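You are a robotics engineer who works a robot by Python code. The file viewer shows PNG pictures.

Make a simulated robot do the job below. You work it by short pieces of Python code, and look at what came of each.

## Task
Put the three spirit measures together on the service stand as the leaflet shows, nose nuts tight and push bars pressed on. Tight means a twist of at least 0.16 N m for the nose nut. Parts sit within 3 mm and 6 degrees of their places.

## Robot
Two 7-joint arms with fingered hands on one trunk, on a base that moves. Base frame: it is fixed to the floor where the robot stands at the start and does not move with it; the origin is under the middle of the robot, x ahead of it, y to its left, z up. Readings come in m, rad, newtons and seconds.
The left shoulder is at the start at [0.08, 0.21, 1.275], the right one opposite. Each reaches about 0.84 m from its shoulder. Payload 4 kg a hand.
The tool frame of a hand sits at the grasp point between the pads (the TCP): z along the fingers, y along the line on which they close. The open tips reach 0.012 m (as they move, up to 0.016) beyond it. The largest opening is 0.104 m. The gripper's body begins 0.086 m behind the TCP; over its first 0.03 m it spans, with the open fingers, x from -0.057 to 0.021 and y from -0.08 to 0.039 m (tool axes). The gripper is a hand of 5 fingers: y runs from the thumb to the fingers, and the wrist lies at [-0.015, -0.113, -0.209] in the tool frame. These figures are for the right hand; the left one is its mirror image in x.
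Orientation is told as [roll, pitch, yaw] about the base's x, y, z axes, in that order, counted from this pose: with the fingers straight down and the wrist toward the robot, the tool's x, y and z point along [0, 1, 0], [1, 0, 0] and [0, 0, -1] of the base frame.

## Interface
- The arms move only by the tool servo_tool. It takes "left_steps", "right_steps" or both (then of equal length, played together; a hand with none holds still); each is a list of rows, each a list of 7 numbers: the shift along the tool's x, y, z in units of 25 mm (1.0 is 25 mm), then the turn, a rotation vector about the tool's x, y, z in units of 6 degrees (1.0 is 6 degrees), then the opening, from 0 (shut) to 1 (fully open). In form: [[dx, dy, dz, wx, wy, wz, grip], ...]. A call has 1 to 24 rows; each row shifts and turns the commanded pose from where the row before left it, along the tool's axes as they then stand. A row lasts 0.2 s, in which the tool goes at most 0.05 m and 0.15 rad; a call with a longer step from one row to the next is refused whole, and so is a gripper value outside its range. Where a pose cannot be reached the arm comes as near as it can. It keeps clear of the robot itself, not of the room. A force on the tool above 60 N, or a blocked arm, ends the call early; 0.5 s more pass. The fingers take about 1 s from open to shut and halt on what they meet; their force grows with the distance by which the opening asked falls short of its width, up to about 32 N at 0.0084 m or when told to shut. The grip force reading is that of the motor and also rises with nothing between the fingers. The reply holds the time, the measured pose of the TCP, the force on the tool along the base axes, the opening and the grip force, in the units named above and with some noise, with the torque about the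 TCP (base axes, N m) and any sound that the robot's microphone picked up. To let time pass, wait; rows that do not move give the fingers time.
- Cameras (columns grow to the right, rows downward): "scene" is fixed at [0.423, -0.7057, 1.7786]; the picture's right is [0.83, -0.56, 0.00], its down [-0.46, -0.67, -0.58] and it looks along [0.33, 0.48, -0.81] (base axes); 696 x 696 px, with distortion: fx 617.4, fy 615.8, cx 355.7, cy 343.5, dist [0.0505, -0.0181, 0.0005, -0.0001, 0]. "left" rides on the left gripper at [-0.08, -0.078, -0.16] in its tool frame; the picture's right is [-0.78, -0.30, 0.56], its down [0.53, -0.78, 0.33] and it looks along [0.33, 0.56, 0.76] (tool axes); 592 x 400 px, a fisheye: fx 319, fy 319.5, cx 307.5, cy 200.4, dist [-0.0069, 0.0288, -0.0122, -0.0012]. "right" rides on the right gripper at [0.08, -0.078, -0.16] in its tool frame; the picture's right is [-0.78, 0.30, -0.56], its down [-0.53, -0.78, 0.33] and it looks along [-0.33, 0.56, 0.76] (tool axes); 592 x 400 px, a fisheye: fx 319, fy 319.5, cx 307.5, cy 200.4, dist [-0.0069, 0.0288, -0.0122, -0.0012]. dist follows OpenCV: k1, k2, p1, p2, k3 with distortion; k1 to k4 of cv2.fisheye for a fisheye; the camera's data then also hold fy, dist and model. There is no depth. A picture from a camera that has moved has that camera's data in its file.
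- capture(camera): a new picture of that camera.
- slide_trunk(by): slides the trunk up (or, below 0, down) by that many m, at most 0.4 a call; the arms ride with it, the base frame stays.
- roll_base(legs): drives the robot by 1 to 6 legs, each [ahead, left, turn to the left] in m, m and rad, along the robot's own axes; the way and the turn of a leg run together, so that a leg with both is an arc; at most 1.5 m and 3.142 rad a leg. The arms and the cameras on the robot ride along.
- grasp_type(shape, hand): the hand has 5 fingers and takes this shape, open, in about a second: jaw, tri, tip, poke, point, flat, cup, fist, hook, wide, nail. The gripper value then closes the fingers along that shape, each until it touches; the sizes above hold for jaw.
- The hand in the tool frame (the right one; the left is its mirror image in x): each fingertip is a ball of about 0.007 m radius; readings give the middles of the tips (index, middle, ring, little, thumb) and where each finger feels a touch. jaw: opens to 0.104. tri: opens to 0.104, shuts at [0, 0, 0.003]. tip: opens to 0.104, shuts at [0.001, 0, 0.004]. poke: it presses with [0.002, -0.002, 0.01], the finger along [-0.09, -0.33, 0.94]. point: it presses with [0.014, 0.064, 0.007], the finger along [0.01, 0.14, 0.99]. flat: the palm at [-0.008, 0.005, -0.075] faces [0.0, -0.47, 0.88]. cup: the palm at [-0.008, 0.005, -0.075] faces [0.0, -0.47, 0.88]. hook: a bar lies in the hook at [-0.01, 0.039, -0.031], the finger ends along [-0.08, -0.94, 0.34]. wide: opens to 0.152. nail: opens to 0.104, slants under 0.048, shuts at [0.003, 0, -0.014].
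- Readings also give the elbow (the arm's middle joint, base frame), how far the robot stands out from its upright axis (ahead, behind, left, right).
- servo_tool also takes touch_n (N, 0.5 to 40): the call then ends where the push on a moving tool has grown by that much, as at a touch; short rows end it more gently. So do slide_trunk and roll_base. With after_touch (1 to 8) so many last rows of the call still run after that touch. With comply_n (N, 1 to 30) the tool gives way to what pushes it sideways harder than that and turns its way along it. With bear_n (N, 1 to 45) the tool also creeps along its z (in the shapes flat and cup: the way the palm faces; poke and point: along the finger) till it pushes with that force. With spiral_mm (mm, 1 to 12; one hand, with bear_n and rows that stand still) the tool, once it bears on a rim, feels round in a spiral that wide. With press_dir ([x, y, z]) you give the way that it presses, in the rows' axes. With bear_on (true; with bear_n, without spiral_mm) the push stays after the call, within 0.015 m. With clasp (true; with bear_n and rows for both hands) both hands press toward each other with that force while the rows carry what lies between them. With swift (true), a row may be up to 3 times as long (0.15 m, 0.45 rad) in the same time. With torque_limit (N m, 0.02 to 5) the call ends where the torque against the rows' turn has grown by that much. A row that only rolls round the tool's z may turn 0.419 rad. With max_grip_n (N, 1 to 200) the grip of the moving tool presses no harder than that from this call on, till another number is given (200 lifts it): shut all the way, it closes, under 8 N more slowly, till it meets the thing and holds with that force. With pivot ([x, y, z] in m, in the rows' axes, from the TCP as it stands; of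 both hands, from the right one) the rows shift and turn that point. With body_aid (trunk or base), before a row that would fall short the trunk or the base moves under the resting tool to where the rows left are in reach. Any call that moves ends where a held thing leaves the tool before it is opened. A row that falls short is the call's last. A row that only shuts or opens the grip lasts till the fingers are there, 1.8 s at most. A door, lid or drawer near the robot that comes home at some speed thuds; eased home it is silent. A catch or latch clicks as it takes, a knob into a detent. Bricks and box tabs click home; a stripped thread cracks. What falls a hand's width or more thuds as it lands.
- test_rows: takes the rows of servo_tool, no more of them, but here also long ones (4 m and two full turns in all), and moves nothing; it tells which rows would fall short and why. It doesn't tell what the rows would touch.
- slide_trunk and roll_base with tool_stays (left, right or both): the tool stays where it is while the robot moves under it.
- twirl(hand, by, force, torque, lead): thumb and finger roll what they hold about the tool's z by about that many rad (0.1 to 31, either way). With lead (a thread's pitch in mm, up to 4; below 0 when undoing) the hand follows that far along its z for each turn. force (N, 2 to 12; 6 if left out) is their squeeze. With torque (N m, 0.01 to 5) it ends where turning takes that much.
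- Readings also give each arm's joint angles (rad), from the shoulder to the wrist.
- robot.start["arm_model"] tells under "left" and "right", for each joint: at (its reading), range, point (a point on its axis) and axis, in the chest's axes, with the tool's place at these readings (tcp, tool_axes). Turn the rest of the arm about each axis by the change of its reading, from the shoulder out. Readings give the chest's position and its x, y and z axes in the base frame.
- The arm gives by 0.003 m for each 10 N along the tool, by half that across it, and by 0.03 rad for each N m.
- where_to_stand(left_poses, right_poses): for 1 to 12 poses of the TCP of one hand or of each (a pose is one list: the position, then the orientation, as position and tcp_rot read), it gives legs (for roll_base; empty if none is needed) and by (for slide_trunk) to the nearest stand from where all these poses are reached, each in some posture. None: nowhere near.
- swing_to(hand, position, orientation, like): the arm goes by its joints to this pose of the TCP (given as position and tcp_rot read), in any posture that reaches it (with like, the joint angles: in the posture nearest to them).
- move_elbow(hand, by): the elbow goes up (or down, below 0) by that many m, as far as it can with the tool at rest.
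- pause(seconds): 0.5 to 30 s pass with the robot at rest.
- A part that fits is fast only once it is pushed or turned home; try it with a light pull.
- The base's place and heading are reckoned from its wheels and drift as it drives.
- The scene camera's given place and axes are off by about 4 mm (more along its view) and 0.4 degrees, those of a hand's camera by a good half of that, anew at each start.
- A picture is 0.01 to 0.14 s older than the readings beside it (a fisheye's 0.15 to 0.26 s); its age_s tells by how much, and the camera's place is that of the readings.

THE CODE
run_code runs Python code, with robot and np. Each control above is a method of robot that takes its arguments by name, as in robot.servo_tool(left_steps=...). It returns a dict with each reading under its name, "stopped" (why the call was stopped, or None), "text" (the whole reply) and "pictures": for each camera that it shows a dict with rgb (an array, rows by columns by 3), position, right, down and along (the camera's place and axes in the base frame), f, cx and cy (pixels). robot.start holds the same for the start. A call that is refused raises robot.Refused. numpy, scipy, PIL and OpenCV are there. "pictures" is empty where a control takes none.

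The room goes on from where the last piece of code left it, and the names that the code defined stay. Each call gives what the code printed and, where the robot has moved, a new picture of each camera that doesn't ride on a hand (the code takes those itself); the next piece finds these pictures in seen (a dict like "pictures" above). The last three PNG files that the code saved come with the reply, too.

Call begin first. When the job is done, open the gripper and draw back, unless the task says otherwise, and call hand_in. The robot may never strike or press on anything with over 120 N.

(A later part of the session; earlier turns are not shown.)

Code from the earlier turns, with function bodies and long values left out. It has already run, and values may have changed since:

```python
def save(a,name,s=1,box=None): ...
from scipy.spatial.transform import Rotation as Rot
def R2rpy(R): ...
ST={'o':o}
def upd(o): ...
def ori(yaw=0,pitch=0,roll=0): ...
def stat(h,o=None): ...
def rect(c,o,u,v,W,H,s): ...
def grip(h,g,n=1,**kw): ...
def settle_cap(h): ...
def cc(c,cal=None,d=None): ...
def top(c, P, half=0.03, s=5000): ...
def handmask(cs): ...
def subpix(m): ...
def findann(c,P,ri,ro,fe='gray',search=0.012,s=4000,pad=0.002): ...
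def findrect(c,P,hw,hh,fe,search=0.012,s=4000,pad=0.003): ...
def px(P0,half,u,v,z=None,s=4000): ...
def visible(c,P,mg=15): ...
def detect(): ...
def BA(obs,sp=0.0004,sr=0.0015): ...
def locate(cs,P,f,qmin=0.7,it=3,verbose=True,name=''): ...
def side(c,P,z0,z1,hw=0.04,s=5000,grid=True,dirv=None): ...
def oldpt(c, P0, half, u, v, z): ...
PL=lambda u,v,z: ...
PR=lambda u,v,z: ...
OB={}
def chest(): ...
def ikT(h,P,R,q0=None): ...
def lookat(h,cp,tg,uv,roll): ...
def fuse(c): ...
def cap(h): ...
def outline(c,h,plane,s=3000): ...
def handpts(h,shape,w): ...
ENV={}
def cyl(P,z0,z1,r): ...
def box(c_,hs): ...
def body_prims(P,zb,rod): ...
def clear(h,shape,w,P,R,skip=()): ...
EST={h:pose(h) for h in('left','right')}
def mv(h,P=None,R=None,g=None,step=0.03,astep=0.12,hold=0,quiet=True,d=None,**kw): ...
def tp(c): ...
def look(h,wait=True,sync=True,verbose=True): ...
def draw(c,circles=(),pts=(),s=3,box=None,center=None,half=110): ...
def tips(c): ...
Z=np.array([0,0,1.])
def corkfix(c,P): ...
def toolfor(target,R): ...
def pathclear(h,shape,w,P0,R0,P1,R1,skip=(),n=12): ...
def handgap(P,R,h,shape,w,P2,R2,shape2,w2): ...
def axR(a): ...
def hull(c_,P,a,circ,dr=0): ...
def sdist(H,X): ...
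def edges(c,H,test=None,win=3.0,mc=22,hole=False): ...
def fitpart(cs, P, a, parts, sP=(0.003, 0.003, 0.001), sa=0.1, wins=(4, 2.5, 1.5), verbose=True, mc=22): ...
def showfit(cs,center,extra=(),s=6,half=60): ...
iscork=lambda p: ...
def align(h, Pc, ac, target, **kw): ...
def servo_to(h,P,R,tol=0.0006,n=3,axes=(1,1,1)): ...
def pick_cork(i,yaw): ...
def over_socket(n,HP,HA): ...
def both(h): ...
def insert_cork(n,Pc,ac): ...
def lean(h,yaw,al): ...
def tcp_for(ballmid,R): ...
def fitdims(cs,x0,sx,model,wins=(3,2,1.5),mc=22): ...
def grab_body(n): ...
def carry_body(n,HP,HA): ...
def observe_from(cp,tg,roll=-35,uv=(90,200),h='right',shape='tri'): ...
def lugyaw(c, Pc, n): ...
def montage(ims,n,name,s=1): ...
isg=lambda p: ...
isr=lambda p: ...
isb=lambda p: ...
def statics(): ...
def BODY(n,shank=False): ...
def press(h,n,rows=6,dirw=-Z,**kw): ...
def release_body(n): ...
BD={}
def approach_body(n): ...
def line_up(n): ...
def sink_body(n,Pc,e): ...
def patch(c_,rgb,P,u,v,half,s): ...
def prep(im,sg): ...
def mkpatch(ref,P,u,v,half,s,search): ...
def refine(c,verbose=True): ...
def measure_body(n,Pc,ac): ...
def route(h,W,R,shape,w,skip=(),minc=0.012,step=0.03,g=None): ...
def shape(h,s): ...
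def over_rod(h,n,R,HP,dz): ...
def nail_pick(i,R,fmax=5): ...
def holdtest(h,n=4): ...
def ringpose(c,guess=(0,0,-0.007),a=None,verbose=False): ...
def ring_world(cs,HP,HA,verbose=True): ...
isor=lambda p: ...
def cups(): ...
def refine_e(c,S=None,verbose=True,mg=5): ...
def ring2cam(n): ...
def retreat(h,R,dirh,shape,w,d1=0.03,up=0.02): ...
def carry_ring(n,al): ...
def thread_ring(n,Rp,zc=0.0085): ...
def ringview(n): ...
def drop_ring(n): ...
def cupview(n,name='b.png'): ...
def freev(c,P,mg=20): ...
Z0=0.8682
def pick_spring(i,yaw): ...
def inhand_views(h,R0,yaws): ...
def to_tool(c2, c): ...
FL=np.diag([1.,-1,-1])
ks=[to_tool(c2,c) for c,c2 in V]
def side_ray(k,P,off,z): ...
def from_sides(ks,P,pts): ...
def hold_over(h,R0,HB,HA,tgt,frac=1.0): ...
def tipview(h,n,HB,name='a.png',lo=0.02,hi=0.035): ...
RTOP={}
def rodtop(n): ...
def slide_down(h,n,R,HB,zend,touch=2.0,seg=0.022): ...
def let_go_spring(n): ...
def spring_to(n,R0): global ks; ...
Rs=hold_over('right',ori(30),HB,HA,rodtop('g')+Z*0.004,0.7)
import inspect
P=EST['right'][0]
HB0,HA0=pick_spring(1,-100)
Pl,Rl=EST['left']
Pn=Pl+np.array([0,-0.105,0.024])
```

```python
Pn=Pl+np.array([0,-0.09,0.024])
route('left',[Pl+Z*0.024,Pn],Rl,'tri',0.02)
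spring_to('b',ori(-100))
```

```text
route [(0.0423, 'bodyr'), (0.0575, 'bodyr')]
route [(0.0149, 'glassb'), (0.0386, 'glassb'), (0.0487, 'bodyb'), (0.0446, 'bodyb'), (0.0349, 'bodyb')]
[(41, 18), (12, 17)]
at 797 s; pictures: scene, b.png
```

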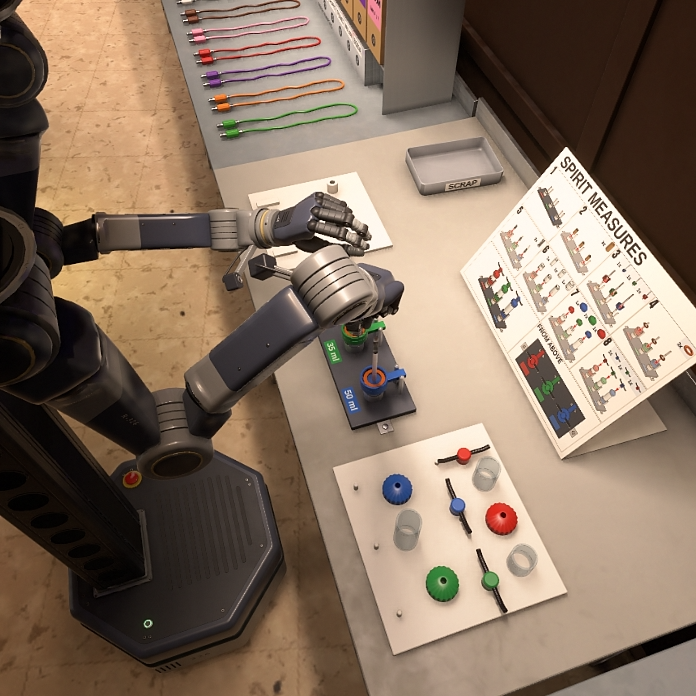

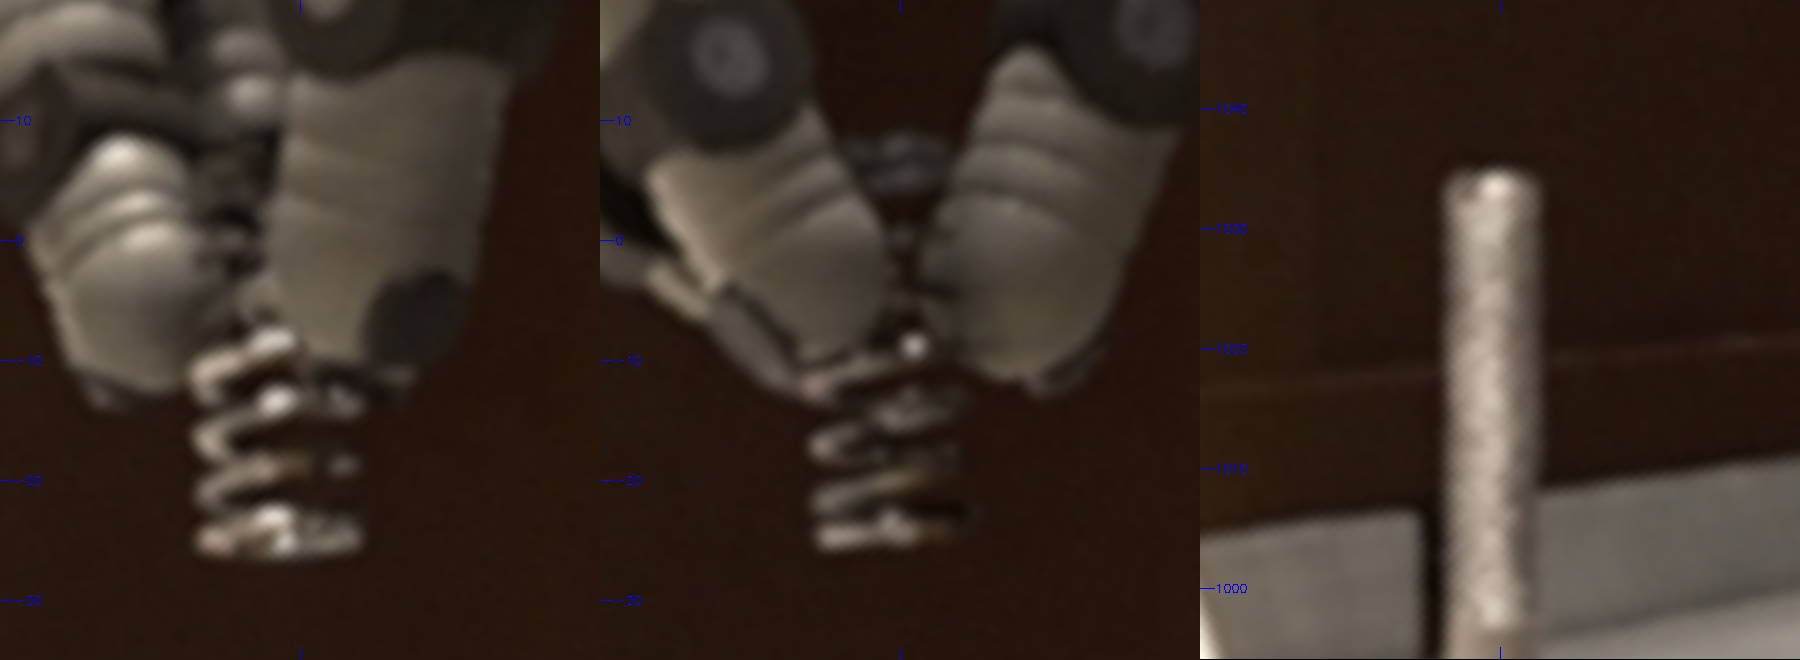

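```python
Pz=FL@np.array([0,0.002,0])
HB=FL.T@from_sides(ks,Pz,[(-1.2,-25.8),(0.2,-25.5)]);HT=FL.T@from_sides(ks,Pz,[(-1.6,-10),(-0.5,-10)]);HA=(HT-HB)/np.linalg.norm(HT-HB);print(HB,HA)
Rs=hold_over('right',ori(30),HB,HA,RTOP['b']+Z*0.004,0.5)
tipview('right','b',HB)
```

```text
[0.0014 0.0021 0.0257] [ 0.0025  0.0445 -0.999 ]
servo err mm [0.3 0.3 0.2] tries 2
rel [-0.3174 -0.3125  3.8444] [26, 17]
at 802 s; pictures: scene, a.png
```

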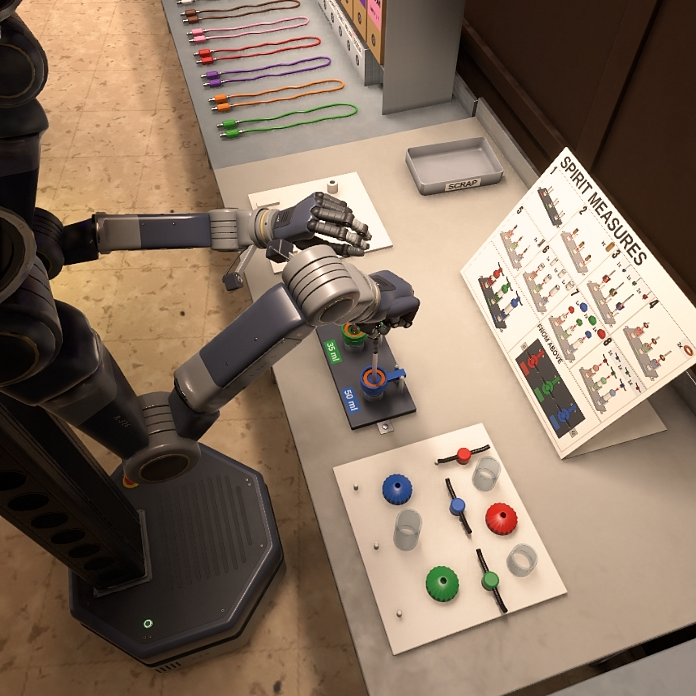

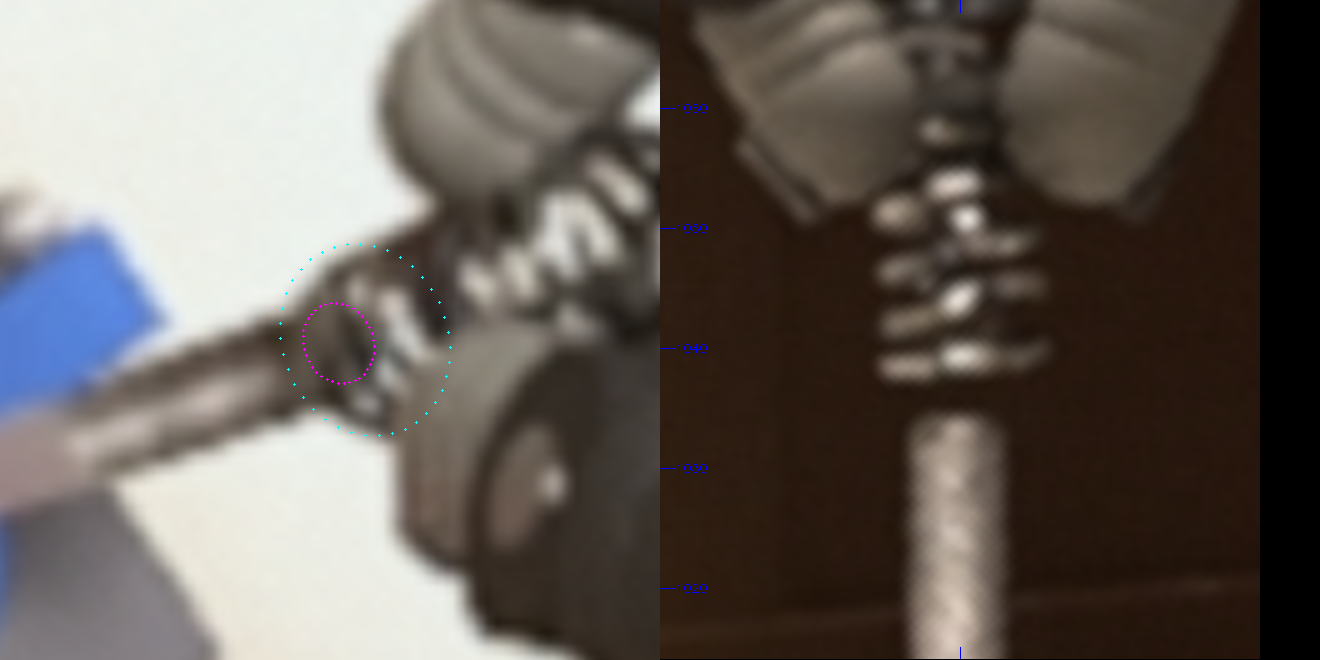

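```python
r=mv('right',d=[+0.0003,+0.0005,-0.016],step=0.002,touch_n=1.5)
assert not r['stopped']
o=slide_down('right','b',Rs,HB,BD['b'][0][2]+0.012)
cs=both('right');montage([draw(cs[0],[],s=5,center=BD['b'][0]+Z*0.02,half=66),side(cs[1],BD['b'][0],0.92,1.06,0.05,4700)],2,'a.png')
```

```text
at [ 0.3 -0.2 73.2] [0.2 0.5 0.1]
at [-0.8  0.4 50.7] [ 0.8  0.5 -0.7]
at [ 0.2  0.1 28.4] [-0.1  0.2 -0.5]
at [-0.6  0.5 11.7] [-0.6  0.6  0.3]
at 813 s; pictures: scene, a.png
```

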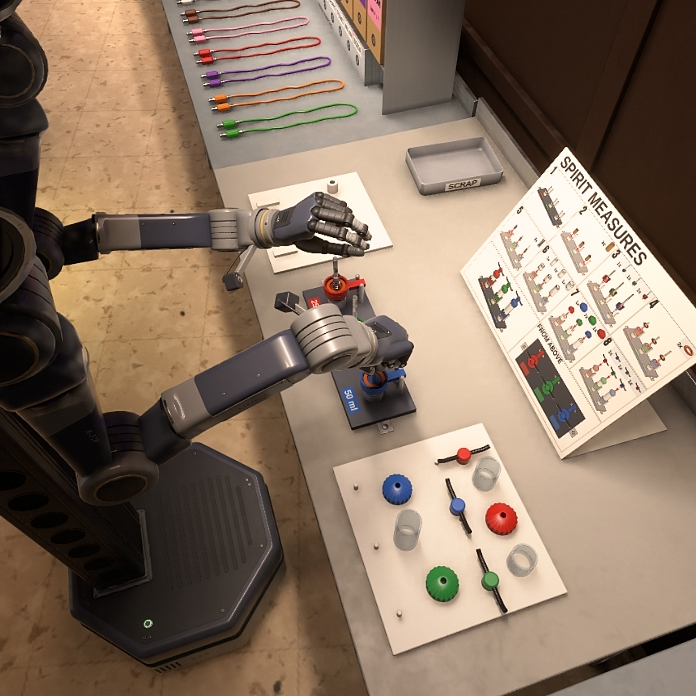

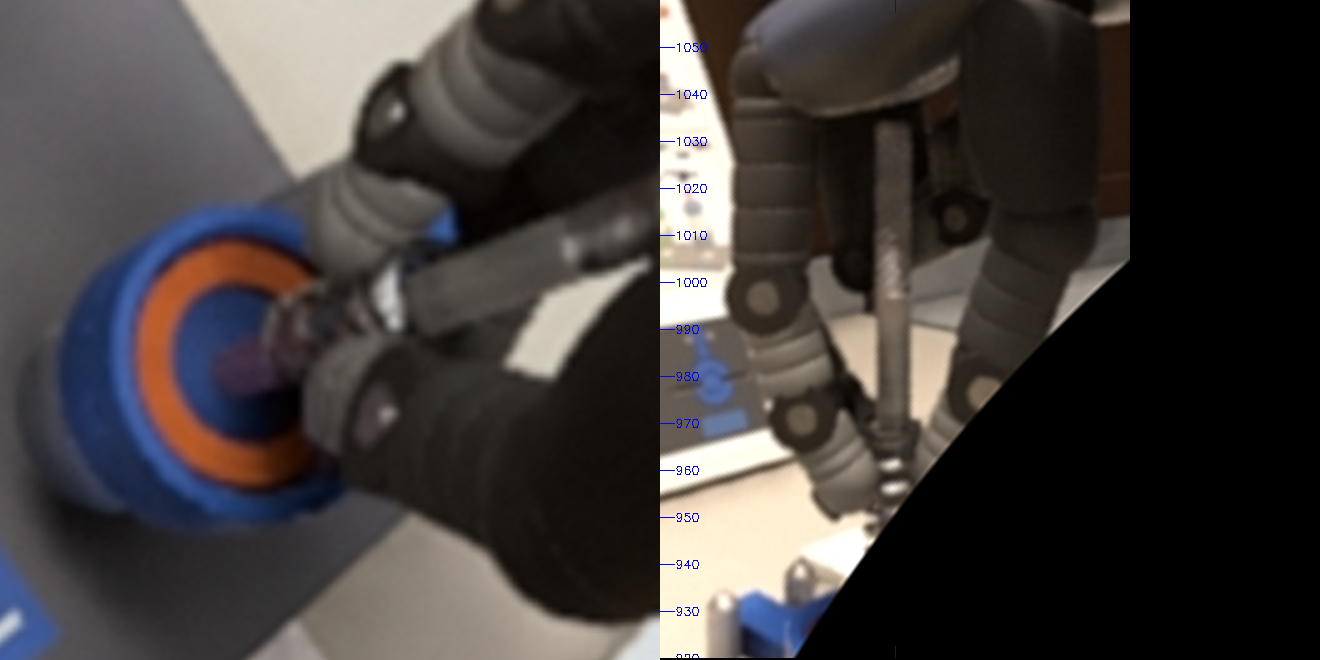

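```python
let_go_spring('b')
print(ST['o'].get('text')[-400:])
```

```text
009, -0.0232, 0.0028]]
right_joint angles: [-0.127, 0.307, 0.047, 1.918, 0.258, -1.607, -0.353]
right_elbow: [0.4046, -0.2686, 1.0762]
trunk travel left (down, up): [-0.742, 0.098]
robot x, y, heading: [0.3143, -0.0358, -0.276]
stands out: [0.532, 0.27, 0.291, 0.282]
chest position: [0.3196, -0.0354, 1.3664]
chest axes: [[0.9608, -0.2772, -0.0017], [0.2772, 0.9608, 0.0001], [0.0016, -0.0005, 1.0]]
at 818 s; pictures: scene, a.png
```

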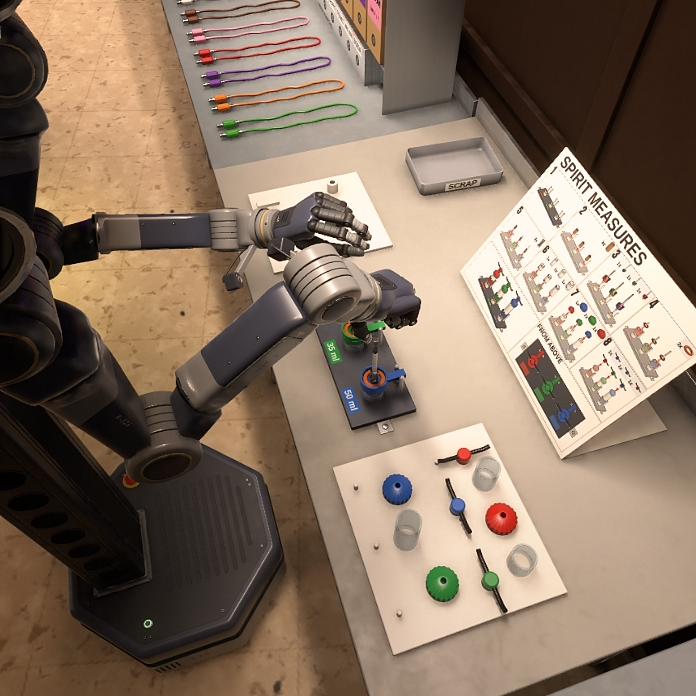

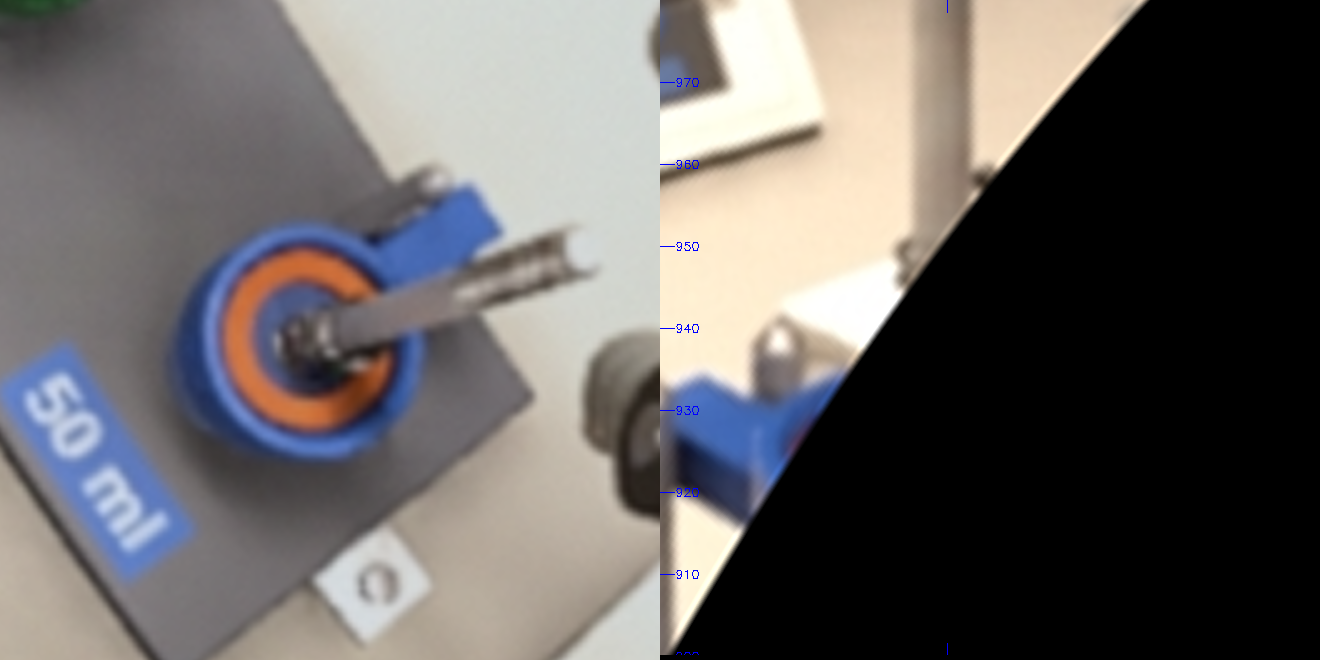

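```python
for n in 'rgb':
    P=OB['glass'+n];
    for yaw in (-90,-60,-30,0,30,60):
        Pg=P+Z*(-0.006 if n=='r' else -0.010);R=ori(yaw)
        print(n,yaw,clear('right','tri',0.05,Pg,R,('glass'+n,))[:2],np.round(ikT('right',Pg,R)[1:3],3),end=' | ')
    print()
for n,h_ in zip('rgb',(0.034,0.049,0.072)):
    for yaw in (-60,-30,0,30,60):
        Pg=BD[n][0]+Z*(h_-0.0044-0.008);R=ori(yaw)
        print(n,yaw,clear('right','tri',0.05,Pg,R,('body'+n,'spr'+n))[:2],np.round(ikT('right',Pg,R)[1:3],3),end=' | ')
    print()
```

```text
r -90 (np.float64(0.0086), 'nutr') [0.    0.519] | r -60 (np.float64(0.0156), 'nutr') [0.    0.848] | r -30 (np.float64(0.0126), 'barg') [0.    0.939] | r 0 (np.float64(0.0053), 'barg') [0.    0.814] | r 30 (np.float64(0.0081), 'barg') [0.    0.438] | r 60 (np.float64(0.008), 'nutr') [0.022 0.   ] | 
g -90 (np.float64(0.0093), 'barr') [0.    0.638] | g -60 (np.float64(0.0094), 'barr') [0.   0.98] | g -30 (np.float64(0.0188), 'barr') [0.    1.097] | g 0 (np.float64(0.0194), 'barb') [0.    1.065] | g 30 (np.float64(0.0147), 'barr') [0.    0.911] | g 60 (np.float64(0.0084), 'barr') [0.    0.514] | 
b -90 (np.float64(0.0412), 'nutb') [0.    0.806] | b -60 (np.float64(0.0425), 'nutg') [0.    0.737] | b -30 (np.float64(0.0451), 'nutg') [0.    0.832] | b 0 (np.float64(0.0504), 'table') [0.    0.799] | b 30 (np.float64(0.0444), 'nutb') [0.   0.56] | b 60 (np.float64(0.039), 'nutb') [0.    0.538] | 
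r -60 (np.float64(0.0181), 'stand') [0.   0.54] | r -30 (np.float64(0.0116), 'stand') [0.    0.581] | r 0 (np.float64(0.0114), 'stand') [0.    0.725] | r 30 (np.float64(0.0114), 'stand') [0.    0.879] | r 60 (np.float64(0.0185), 'stand') [0.    1.009] | 
g -60 (np.float64(0.029), 'stand') [0.    0.517] | g -30 (np.float64(0.025), 'stand') [0.    0.534] | g 0 (np.float64(0.0249), 'stand') [0.    0.715] | g 30 (np.float64(0.0249), 'stand') [0.   0.83] | g 60 (np.float64(0.029), 'stand') [0.    0.919] | 
b -60 (np.float64(0.0505), 'stand') [0.    0.509] | b -30 (np.float64(0.0478), 'stand') [0.    0.533] | b 0 (np.float64(0.0478), 'stand') [0.   0.69] | b 30 (np.float64(0.0478), 'stand') [0.    0.725] | b 60 (np.float64(0.0492), 'bodyg') [0.    0.852] |
at 818 s; pictures: none, as the robot has not moved
```

```python
P=OB['glassr'];R=ori(-35)
route('right',[[0.79,-0.12,1.07],P+Z*0.10],[ori(10),R],'tri',0.05,g=0.52,minc=0.008)
Po,Ro,cl,gp=observe_from([0.62,0.29,0.99],BD['r'][0]+Z*0.02,45,(480,200),'left')
Pl=EST['left'][0]
route('left',[[Po[0],Po[1],Pl[2]],Po],[Ro,Ro],'tri',0.02)
for y in (0,30): print(handgap(Po,Ro,'left','tri',0.02,BD['r'][0]+Z*0.025,ori(y),'tri',0.05),handgap(Po,Ro,'left','tri',0.02,BD['r'][0]+Z*0.11,ori(y),'tri',0.05))
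c1=look('right')
route('right',[P+Z*0.035],R,'tri',0.05,minc=0.004)
c2=look('right')
GH=dict(r=0.034,g=0.049,b=0.072)
def gl(h): return [(0,0.018),(-h,0.018)]
ims=[]
for c in (c1,c2): ims.append(draw(c,[(np.r_[P[:2],Z0+0.034],0.018),(np.r_[P[:2],Z0],0.018)],s=6,center=P-Z*0.015,half=60))
montage(ims,2,'a.png')
```

```text
route [(0.029, 'bodyb'), (0.0562, 'bodyb')]
obs [0.8113 0.2526 0.9989] (np.float64(0.0253), 'bodyr', array([ 0.   , -0.03 , -0.015])) 0.49838760296153595 (np.float64(7.07437148530772e-06), np.float64(0.7661308106053393))
route [(0.0591, 'bodyg'), (0.0778, 'bodyr')]
0.05257788298764884 0.05994585172058176
0.03822310924168528 0.04322028833750935
lm 4 ['hr'] d [ 0.4  0.1 -0.1  0.1 -0.1 -1.1] res 0.07
seen pose [ 0.8945 -0.3865  1.    ] [ -0.26  -0.11 -34.83] seen-cmd [-0.5  0.7 -0.6]
route [(0.0252, 'glassr')]
lm 2 ['hr'] d [ 1.6  0.3 -0.7 -0.1  0.  -0.6] res 0.06
seen pose [ 0.8956 -0.3883  0.9363] [  0.12   0.05 -34.88] seen-cmd [ 0.6 -1.   0.7]
at 827 s; pictures: scene, a.png
```

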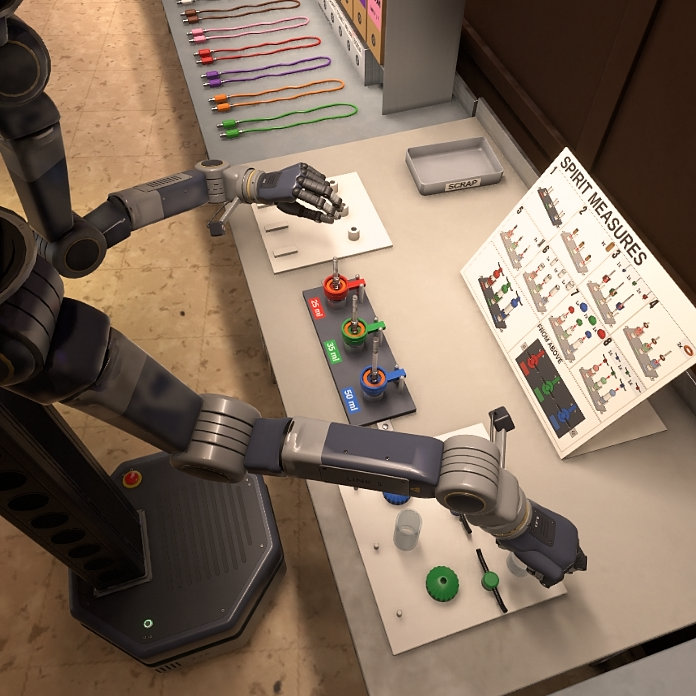

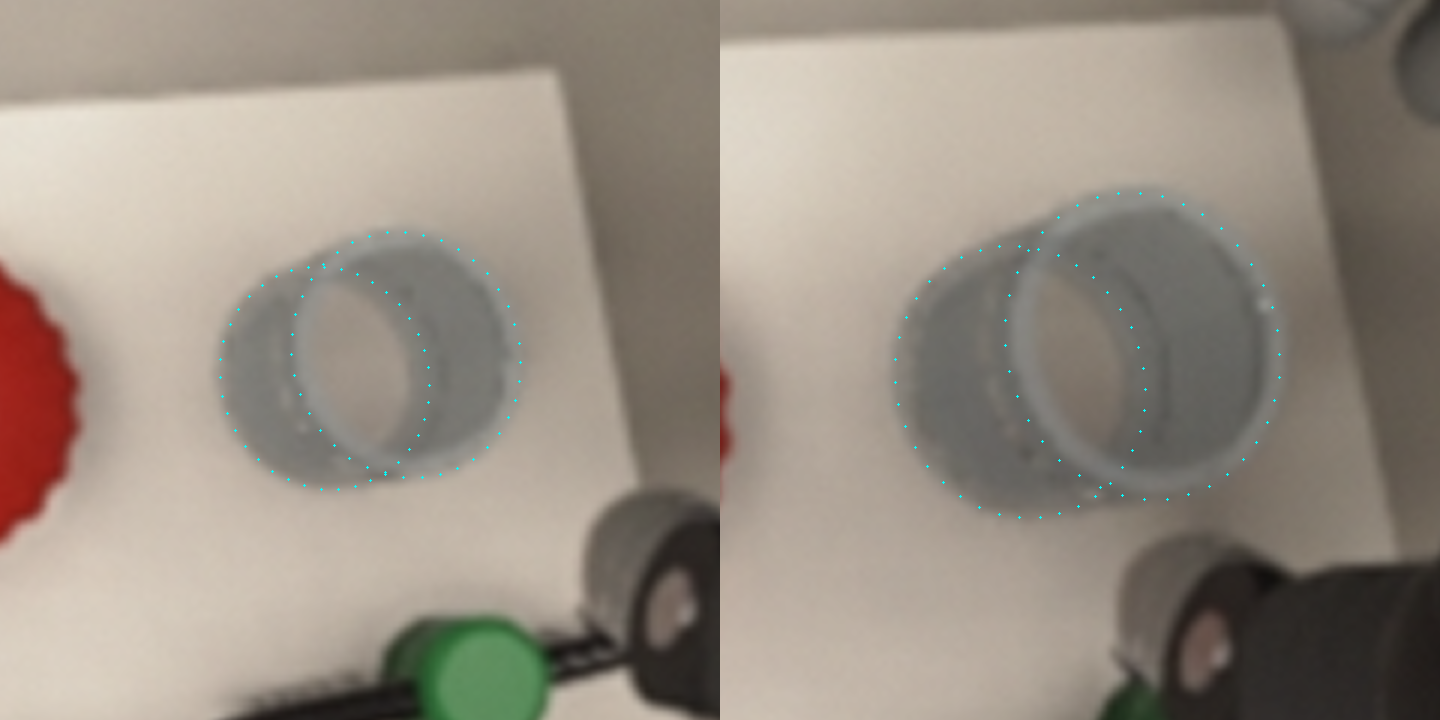

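```python
def fitglass(cs,n):
    P=OB['glass'+n]
    x=fitdims(cs,[P[0],P[1],0.018,GH[n]],np.array([.003,.003,.001,.003]),lambda x:[(np.array([x[0],x[1],Z0]),[(0,x[2]),(x[3],x[2])],None)],mc=12)
    return x
x=fitglass([c1,c2],'r');GH['r']=x[3];GRAD=x[2];OB['glassr']=np.array([x[0],x[1],Z0+x[3]])
def grab_glass(n,R,down=0.006,N=8):
    P=OB['glass'+n];Pg=P-Z*down-R[:,1]*0.0007
    servo_to('right',Pg+Z*0.028,R,0.001,2)
    o=mv('right',Pg,R,step=0.006,touch_n=3);assert not o['stopped']
    c=servo_to('right',Pg,R,0.0007,3)
    o=grip('right',0.0,1,max_grip_n=N);upd(robot.pause(seconds=1));stat('right');print(ST['o']['right_fingertips'])
    c=look('right');Pc,ac=fitpart([c],P-Z*GH[n],Z,[([(0,GRAD),(GH[n],GRAD)],None)],sP=(.003,.003,.0003),mc=12);Pt,Rt=tp(c);montage(showfit([c],P-Z*GH[n]/2,s=5,half=80),1,'a.png')
    return Rt.T@(Pc-Pt),Rt.T@ac
HB,HA=grab_glass('r',ori(-35));print(HB,HA)
```

```text
[ 0.8953 -0.3872  0.0183  0.0302] 0.22009963616429823
servo err mm [-0.4 -2.1  1.2] tries 1
servo err mm [-0.1  0.2 -0.6] tries 1
right t 835.4 P [ 0.8943 -0.3887  0.8926] rpy [ -0.2   0.3 -35. ] F [-0.  -0.3 -0.7] T [ 0.    0.   -0.05] w 0.0287 gf 7.9 stopped: None
    left_mean force: [0.08, -0.19, 0.23] | right_mean force: [0.08, -0.02, 0.35] | right_touch: [[0.0078, 0.0158, 0.004], [-0.0064, 0.016, 0.0039], -, -, [-0.0012, -0.0187, 0.0037]]
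[[0.0093, 0.0209, 0.0042], [-0.0094, 0.021, 0.0049], [-0.0239, -0.0064, -0.0642], [-0.0364, -0.0071, -0.0692], [-0.0015, -0.0225, 0.0034]]
lm 1 ['hr'] d [ 0.4  0.6 -0.1 -0.  -0.  -0. ] res 0.02
seen pose [ 0.895  -0.3869  0.8931] [ -0.25   0.26 -35.02] seen-cmd [0.1 0.1 0. ]
fit [ 0.8957 -0.3894  0.8682] tilt deg [-0.1 -4. ] dr -0.03 n [[103]] med 0.375
[-0.0015  0.0021  0.0249] [-0.0617  0.034  -0.9975]
at 836 s; pictures: scene, a.png
```

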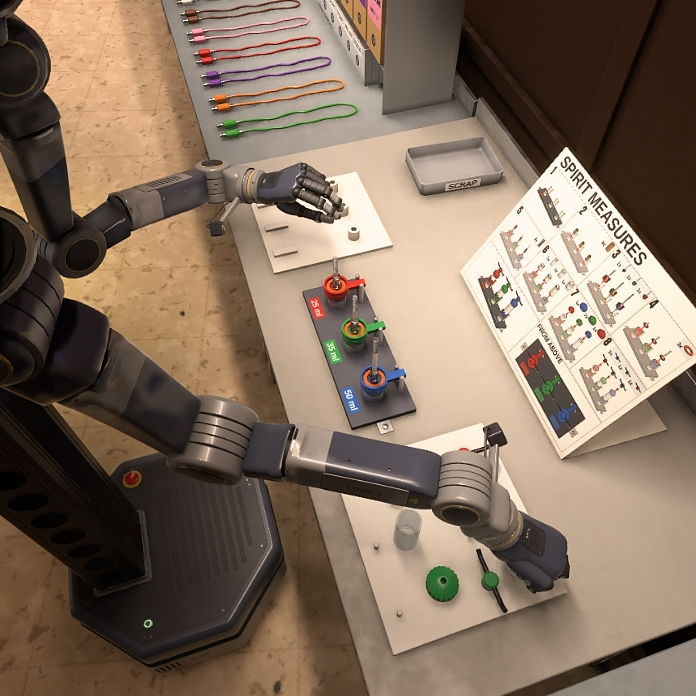

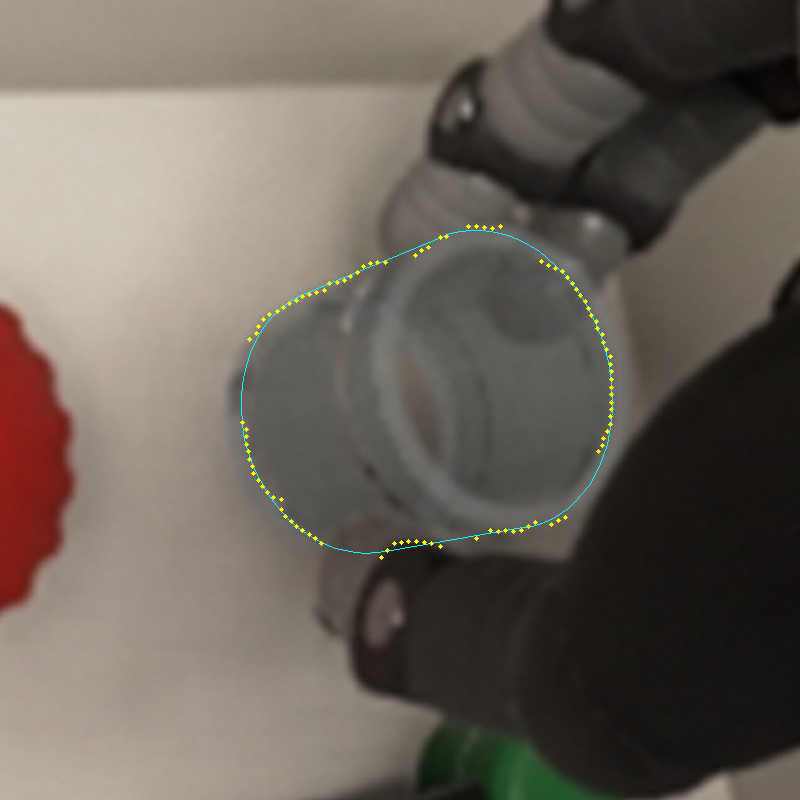

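```python
GH['r']=0.034
mv('right',d=Z*0.012,step=0.004);c1=look('right');holdtest('right',3);c2=look('right');del ENV['glassr']
Pt,Rt=tp(c2);HB=np.array([-0.0005,-0.0007,0.0249])
montage([draw(c,[(tp(c)[0]+tp(c)[1]@HB,0.0183),(tp(c)[0]+tp(c)[1]@HB+Z*0.034,0.0183)],s=5,center=Pt-Z*0.01,half=70) for c in (c1,c2)],2,'a.png')
```

```text
lm 2 ['hr'] d [ 1.1  0.7 -0.9 -0.1  0.  -0.5] res 0.04
seen pose [ 0.8953 -0.3868  0.9044] [ -0.23   0.3  -35.04] seen-cmd [ 0.4  0.1 -0.7]
0.0287 7.8 [[0.0069, 0.0162, 0.0037], [-0.0063, 0.0158, 0.0039], None, None, [-0.0011, -0.0179, 0.0027]] None
0.0287 7.6 [[0.0067, 0.0166, 0.0043], [-0.0063, 0.0159, 0.0037], None, None, [-0.0011, -0.0181, 0.0034]] None
0.0287 7.9 [[0.0069, 0.0165, 0.0044], [-0.0063, 0.0157, 0.0039], None, None, [-0.0011, -0.0181, 0.003]] None
lm 2 ['hr'] d [ 1.1  0.8 -0.9 -0.1  0.  -0.5] res 0.04
seen pose [ 0.8953 -0.3868  0.9043] [ -0.23   0.3  -35.04] seen-cmd [-0.   0.  -0.1]
at 841 s; pictures: scene, a.png
```

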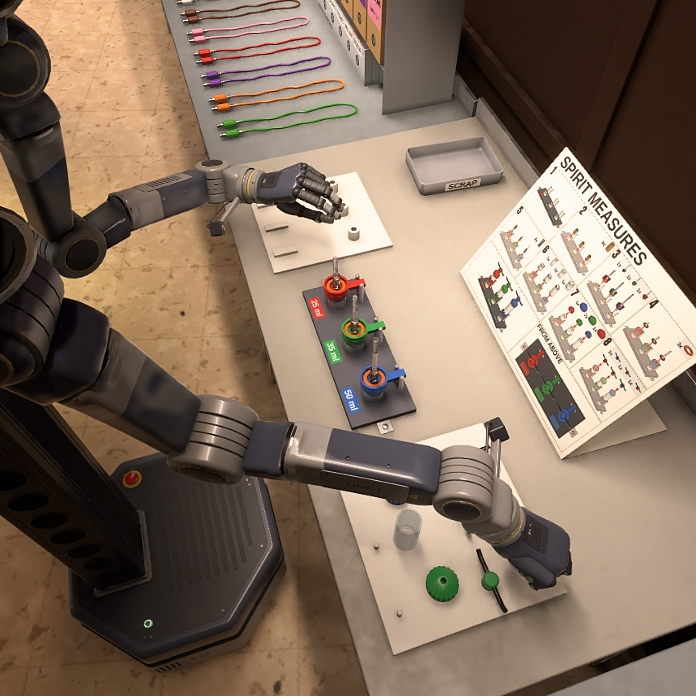

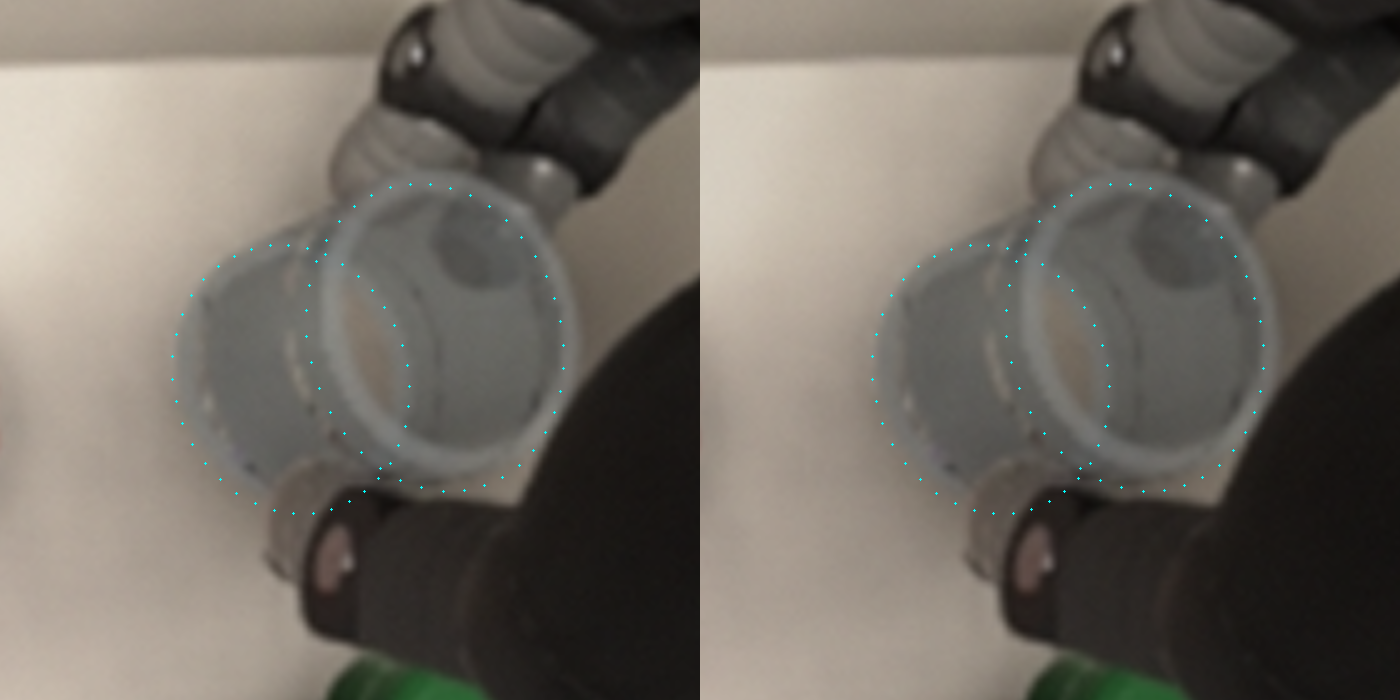

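```python
def gapchk(P,R,w=0.03): return round(handgap(*EST['left'],'left','tri',0.02,np.array(P,float),R,'tri',w),3)
T=np.r_[RTOP['r'][:2],1.04]
print([gapchk(T,ori(y)) for y in (-35,-20,0,30,50)],[gapchk([0.88,0.10,1.04],ori(y)) for y in (-35,-20,0,30,50)],[gapchk(T-Z*0.09,ori(y)) for y in (-35,-20,0,30,50)])
P=EST['right'][0]
route('right',[[P[0],P[1],0.975],[0.90,-0.17,0.985],[0.90,-0.05,1.04],[0.88,0.10,1.04],T],[ori(-35),ori(-10),ori(20),ori(30),ori(30)],'tri',0.03,step=0.02,minc=0.008)
stat('right')
```

```text
[np.float64(0.058), np.float64(0.066), np.float64(0.059), np.float64(0.046), np.float64(0.037)] [np.float64(0.112), np.float64(0.117), np.float64(0.128), np.float64(0.131), np.float64(0.122)] [np.float64(0.025), np.float64(0.03), np.float64(0.051), np.float64(0.04), np.float64(0.032)]
route [(0.0255, 'barg'), (0.0518, 'glassg'), (0.0712, 'bodyb'), (0.0676, 'bodyg'), (0.0352, 'bodyr')]
right t 849.6 P [0.8762 0.0969 1.0417] rpy [ 0.  -0.3 30.1] F [ 0.4 -0.4 -0.8] T [-0.03 -0.01  0.01] w 0.028 gf 8.3 stopped: None
    right_touch: [[0.0054, 0.0153, 0.0046], [-0.0062, 0.0164, 0.004], -, -, [-0.0013, -0.0164, 0.0026]] | right joints allow a turn about the tool's z of: [1.92, -1.571]
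    meas-cmd [-3.8 -3.1  1.7] 0.29
right t 851.4 P [0.787  0.1549 1.0398] rpy [ 0.1  0.2 29.9] F [ 0.6  0.5 -0.6] T [-0.01 -0.01 -0.01] w 0.0277 gf 8.2 stopped: None
    right_touch: [[0.0057, 0.0159, 0.0041], [-0.0062, 0.0155, 0.0042], -, -, [0.0002, -0.0169, 0.003]] | right joints allow a turn about the tool's z of: [2.269, -2.269]
at 851 s; pictures: scene
```

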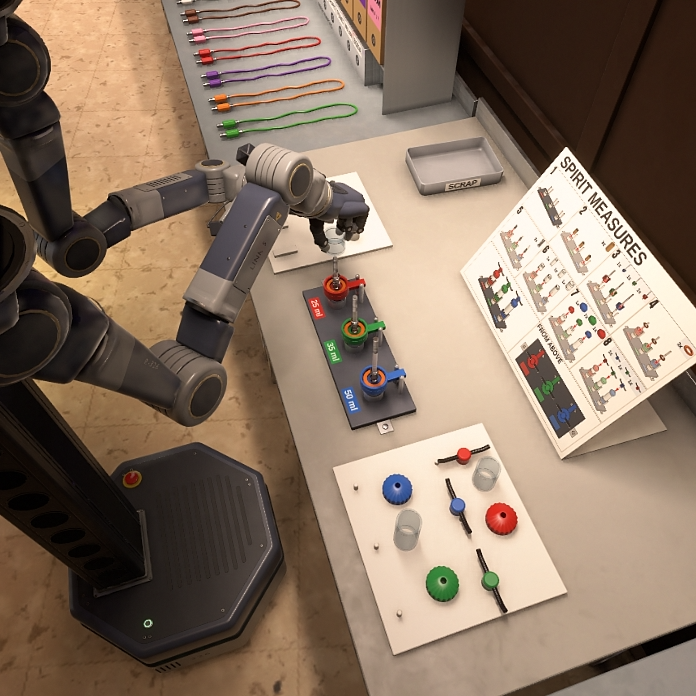

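```python
cs=both('right');Pt,Rt=EST['right'];print([c['nlm'] for c in cs],Pt)
HB=np.array([-0.0015,0.001,0.0249]);B=Pt+Rt@HB
save(cs[1]['rgb'],'b.png') if False else None
montage([draw(cs[0],[(B,0.018),(B+Z*0.034,0.018)],s=5,center=Pt-Z*0.01,half=70),side(cs[1],B,0.98,1.07,0.035,7700),cs[1]['rgb']],3,'a.png')
```

```text
[5, 10] [0.7863 0.155  1.0404]
at 852 s; pictures: scene
```

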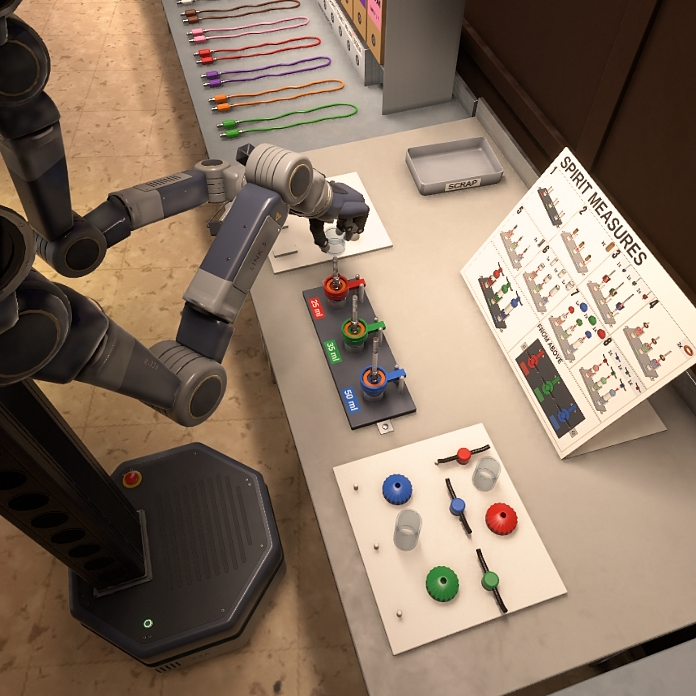

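```python
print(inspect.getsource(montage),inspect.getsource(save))
montage([draw(cs[0],[(B,0.018),(B+Z*0.034,0.018)],s=5,center=Pt-Z*0.01,half=70),side(cs[1],B,0.98,1.07,0.035,7700)],2,'a.png')
```

```text
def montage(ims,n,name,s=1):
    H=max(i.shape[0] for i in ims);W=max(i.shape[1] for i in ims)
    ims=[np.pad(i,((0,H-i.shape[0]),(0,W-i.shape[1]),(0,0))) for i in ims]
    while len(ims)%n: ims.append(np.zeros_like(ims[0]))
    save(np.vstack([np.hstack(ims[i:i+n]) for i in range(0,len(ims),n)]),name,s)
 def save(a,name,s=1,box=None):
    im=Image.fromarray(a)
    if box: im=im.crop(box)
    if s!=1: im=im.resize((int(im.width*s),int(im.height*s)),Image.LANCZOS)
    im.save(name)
at 852 s; pictures: a.png
```

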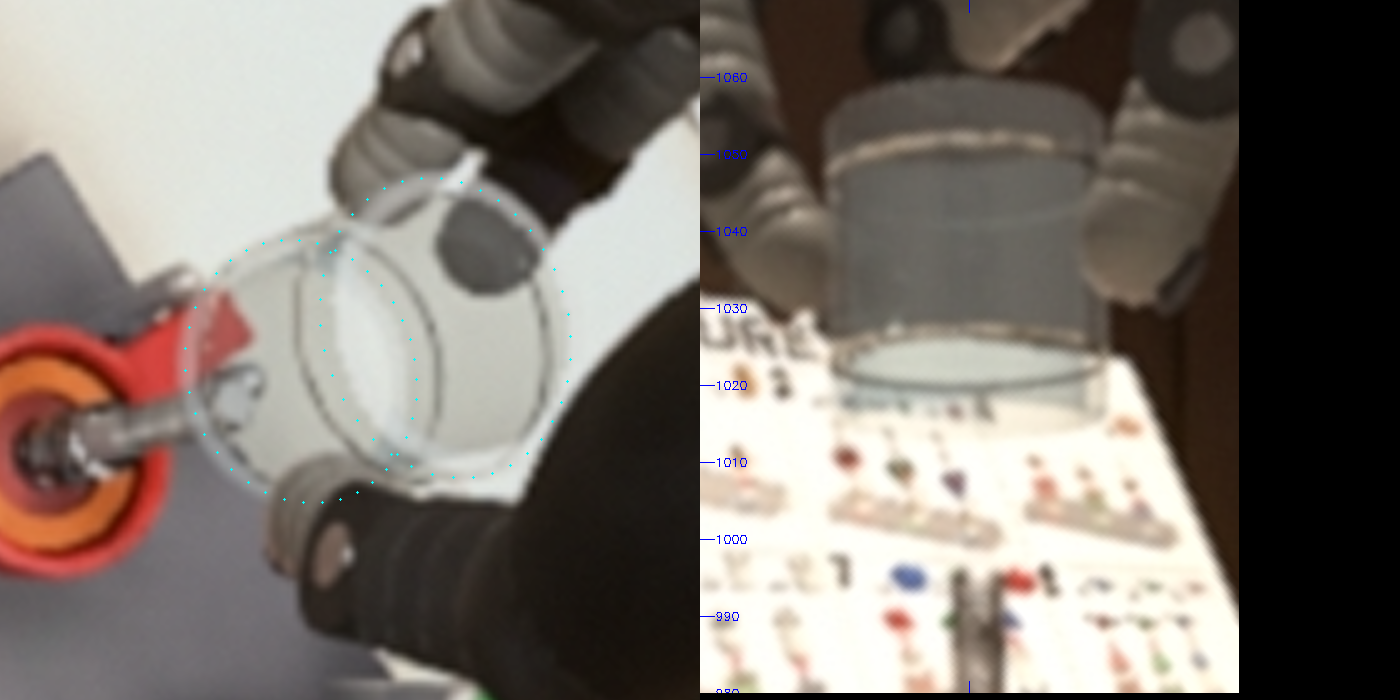

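```python
V=inhand_views('right',ori(-35),(0,75));ks=[to_tool(c2,c) for c,c2 in V]
montage([side(k,np.zeros(3),-0.035,0.025,0.03,12000) for k in ks],2,'b.png');print([(c['nlm'],c2['nlm']) for c,c2 in V],[k['position'] for k in ks])
```

```text
[(25, 10), (5, 10)] [array([ 0.0136,  0.2106, -0.0534]), array([ 0.2053,  0.0406, -0.058 ])]
at 858 s; pictures: scene, b.png
```

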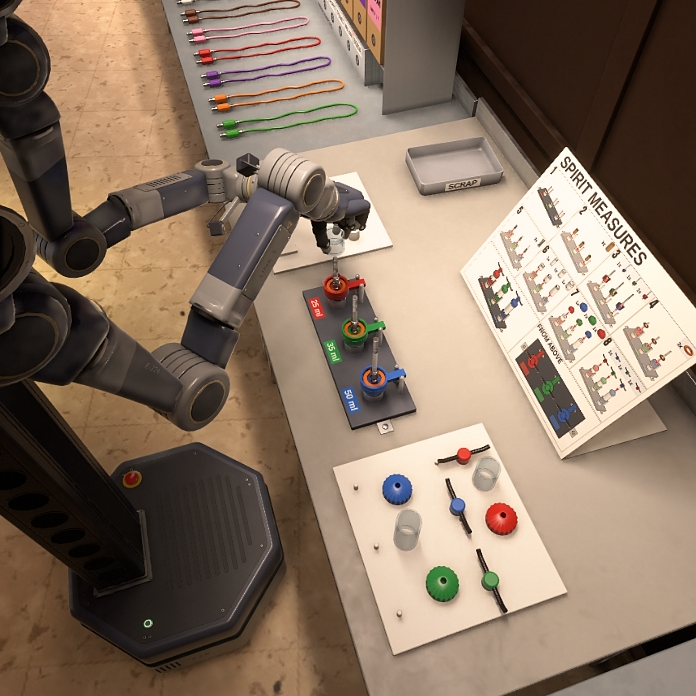

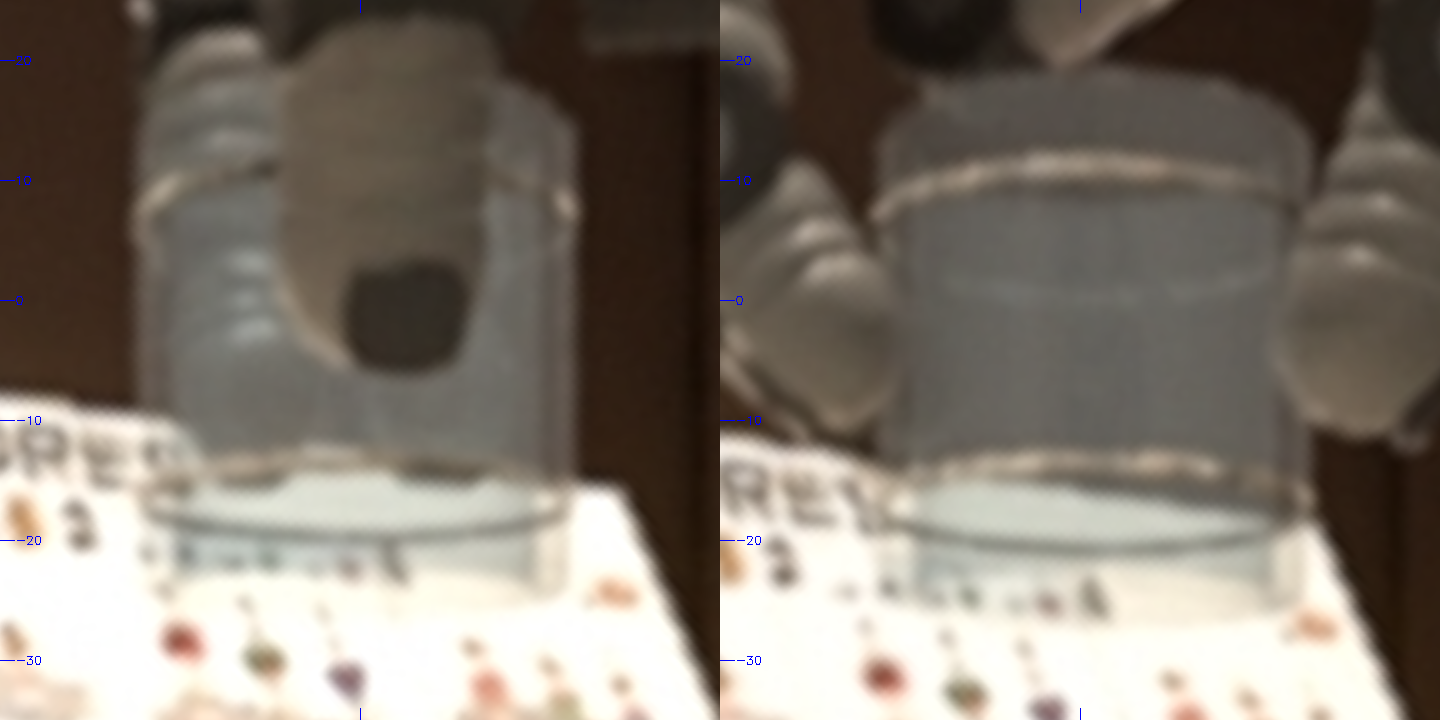

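```python
HB=FL.T@from_sides(ks,np.zeros(3),[(-0.2,-24.5),(1.3,-25)]);print(HB);GH['r']=0.038;GRAD=0.018
Rg=ori(20);mv('right',R=Rg);look('right')
def glass_to(n,R,HB,z,touch=2.0,tol=0.0004):
    T=np.r_[BD[n][0][:2],z]
    o=mv('right',T-R@HB,R,step=0.006,touch_n=touch)
    if not o['stopped']:servo_to('right',T-R@HB,R,tol,4)
    return o
def glassview(n,HB,name='a.png'):
    cs=both('right');Pt,Rt=EST['right'];B=Pt+Rt@HB;T=BD[n][0];print('rel',(B-T)*1000,[c['nlm'] for c in cs])
    montage([draw(cs[0],[(B,0.018),(T,0.0225,(255,0,255)),(T,0.0192,(255,255,0))],s=7,center=T,half=52),side(cs[1],T,T[2]-0.025,T[2]+0.035,0.03,12000)],2,name);return cs
servo_to('right',np.r_[RTOP['r'][:2],1.01]-Rg@HB,Rg,0.001,2)
glass_to('r',Rg,HB,0.96,tol=0.001);glass_to('r',Rg,HB,BD['r'][0][2]+0.004);cs=glassview('r',HB)
```

```text
[ 0.0003 -0.0014  0.0249]
lm 6 ['l0', 't00', 't01', 't02', 't11', 't12'] d [ 0.3  0.5 -0.8  0.3 -0.1 -0.1] res 0.03
seen pose [0.7857 0.1544 1.0412] [-0.25 -0.11 20.04] seen-cmd [ 0.3  0.3 -0.3]
servo err mm [ 0.  -0.3  0.6] tries 1
servo err mm [ 0.3 -0.3  0.1] tries 0
servo err mm [-0.6 -0.8 -0.8] tries 3
rel [0.4756 0.7219 4.7607] [13, 7]
at 870 s; pictures: scene, a.png
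```

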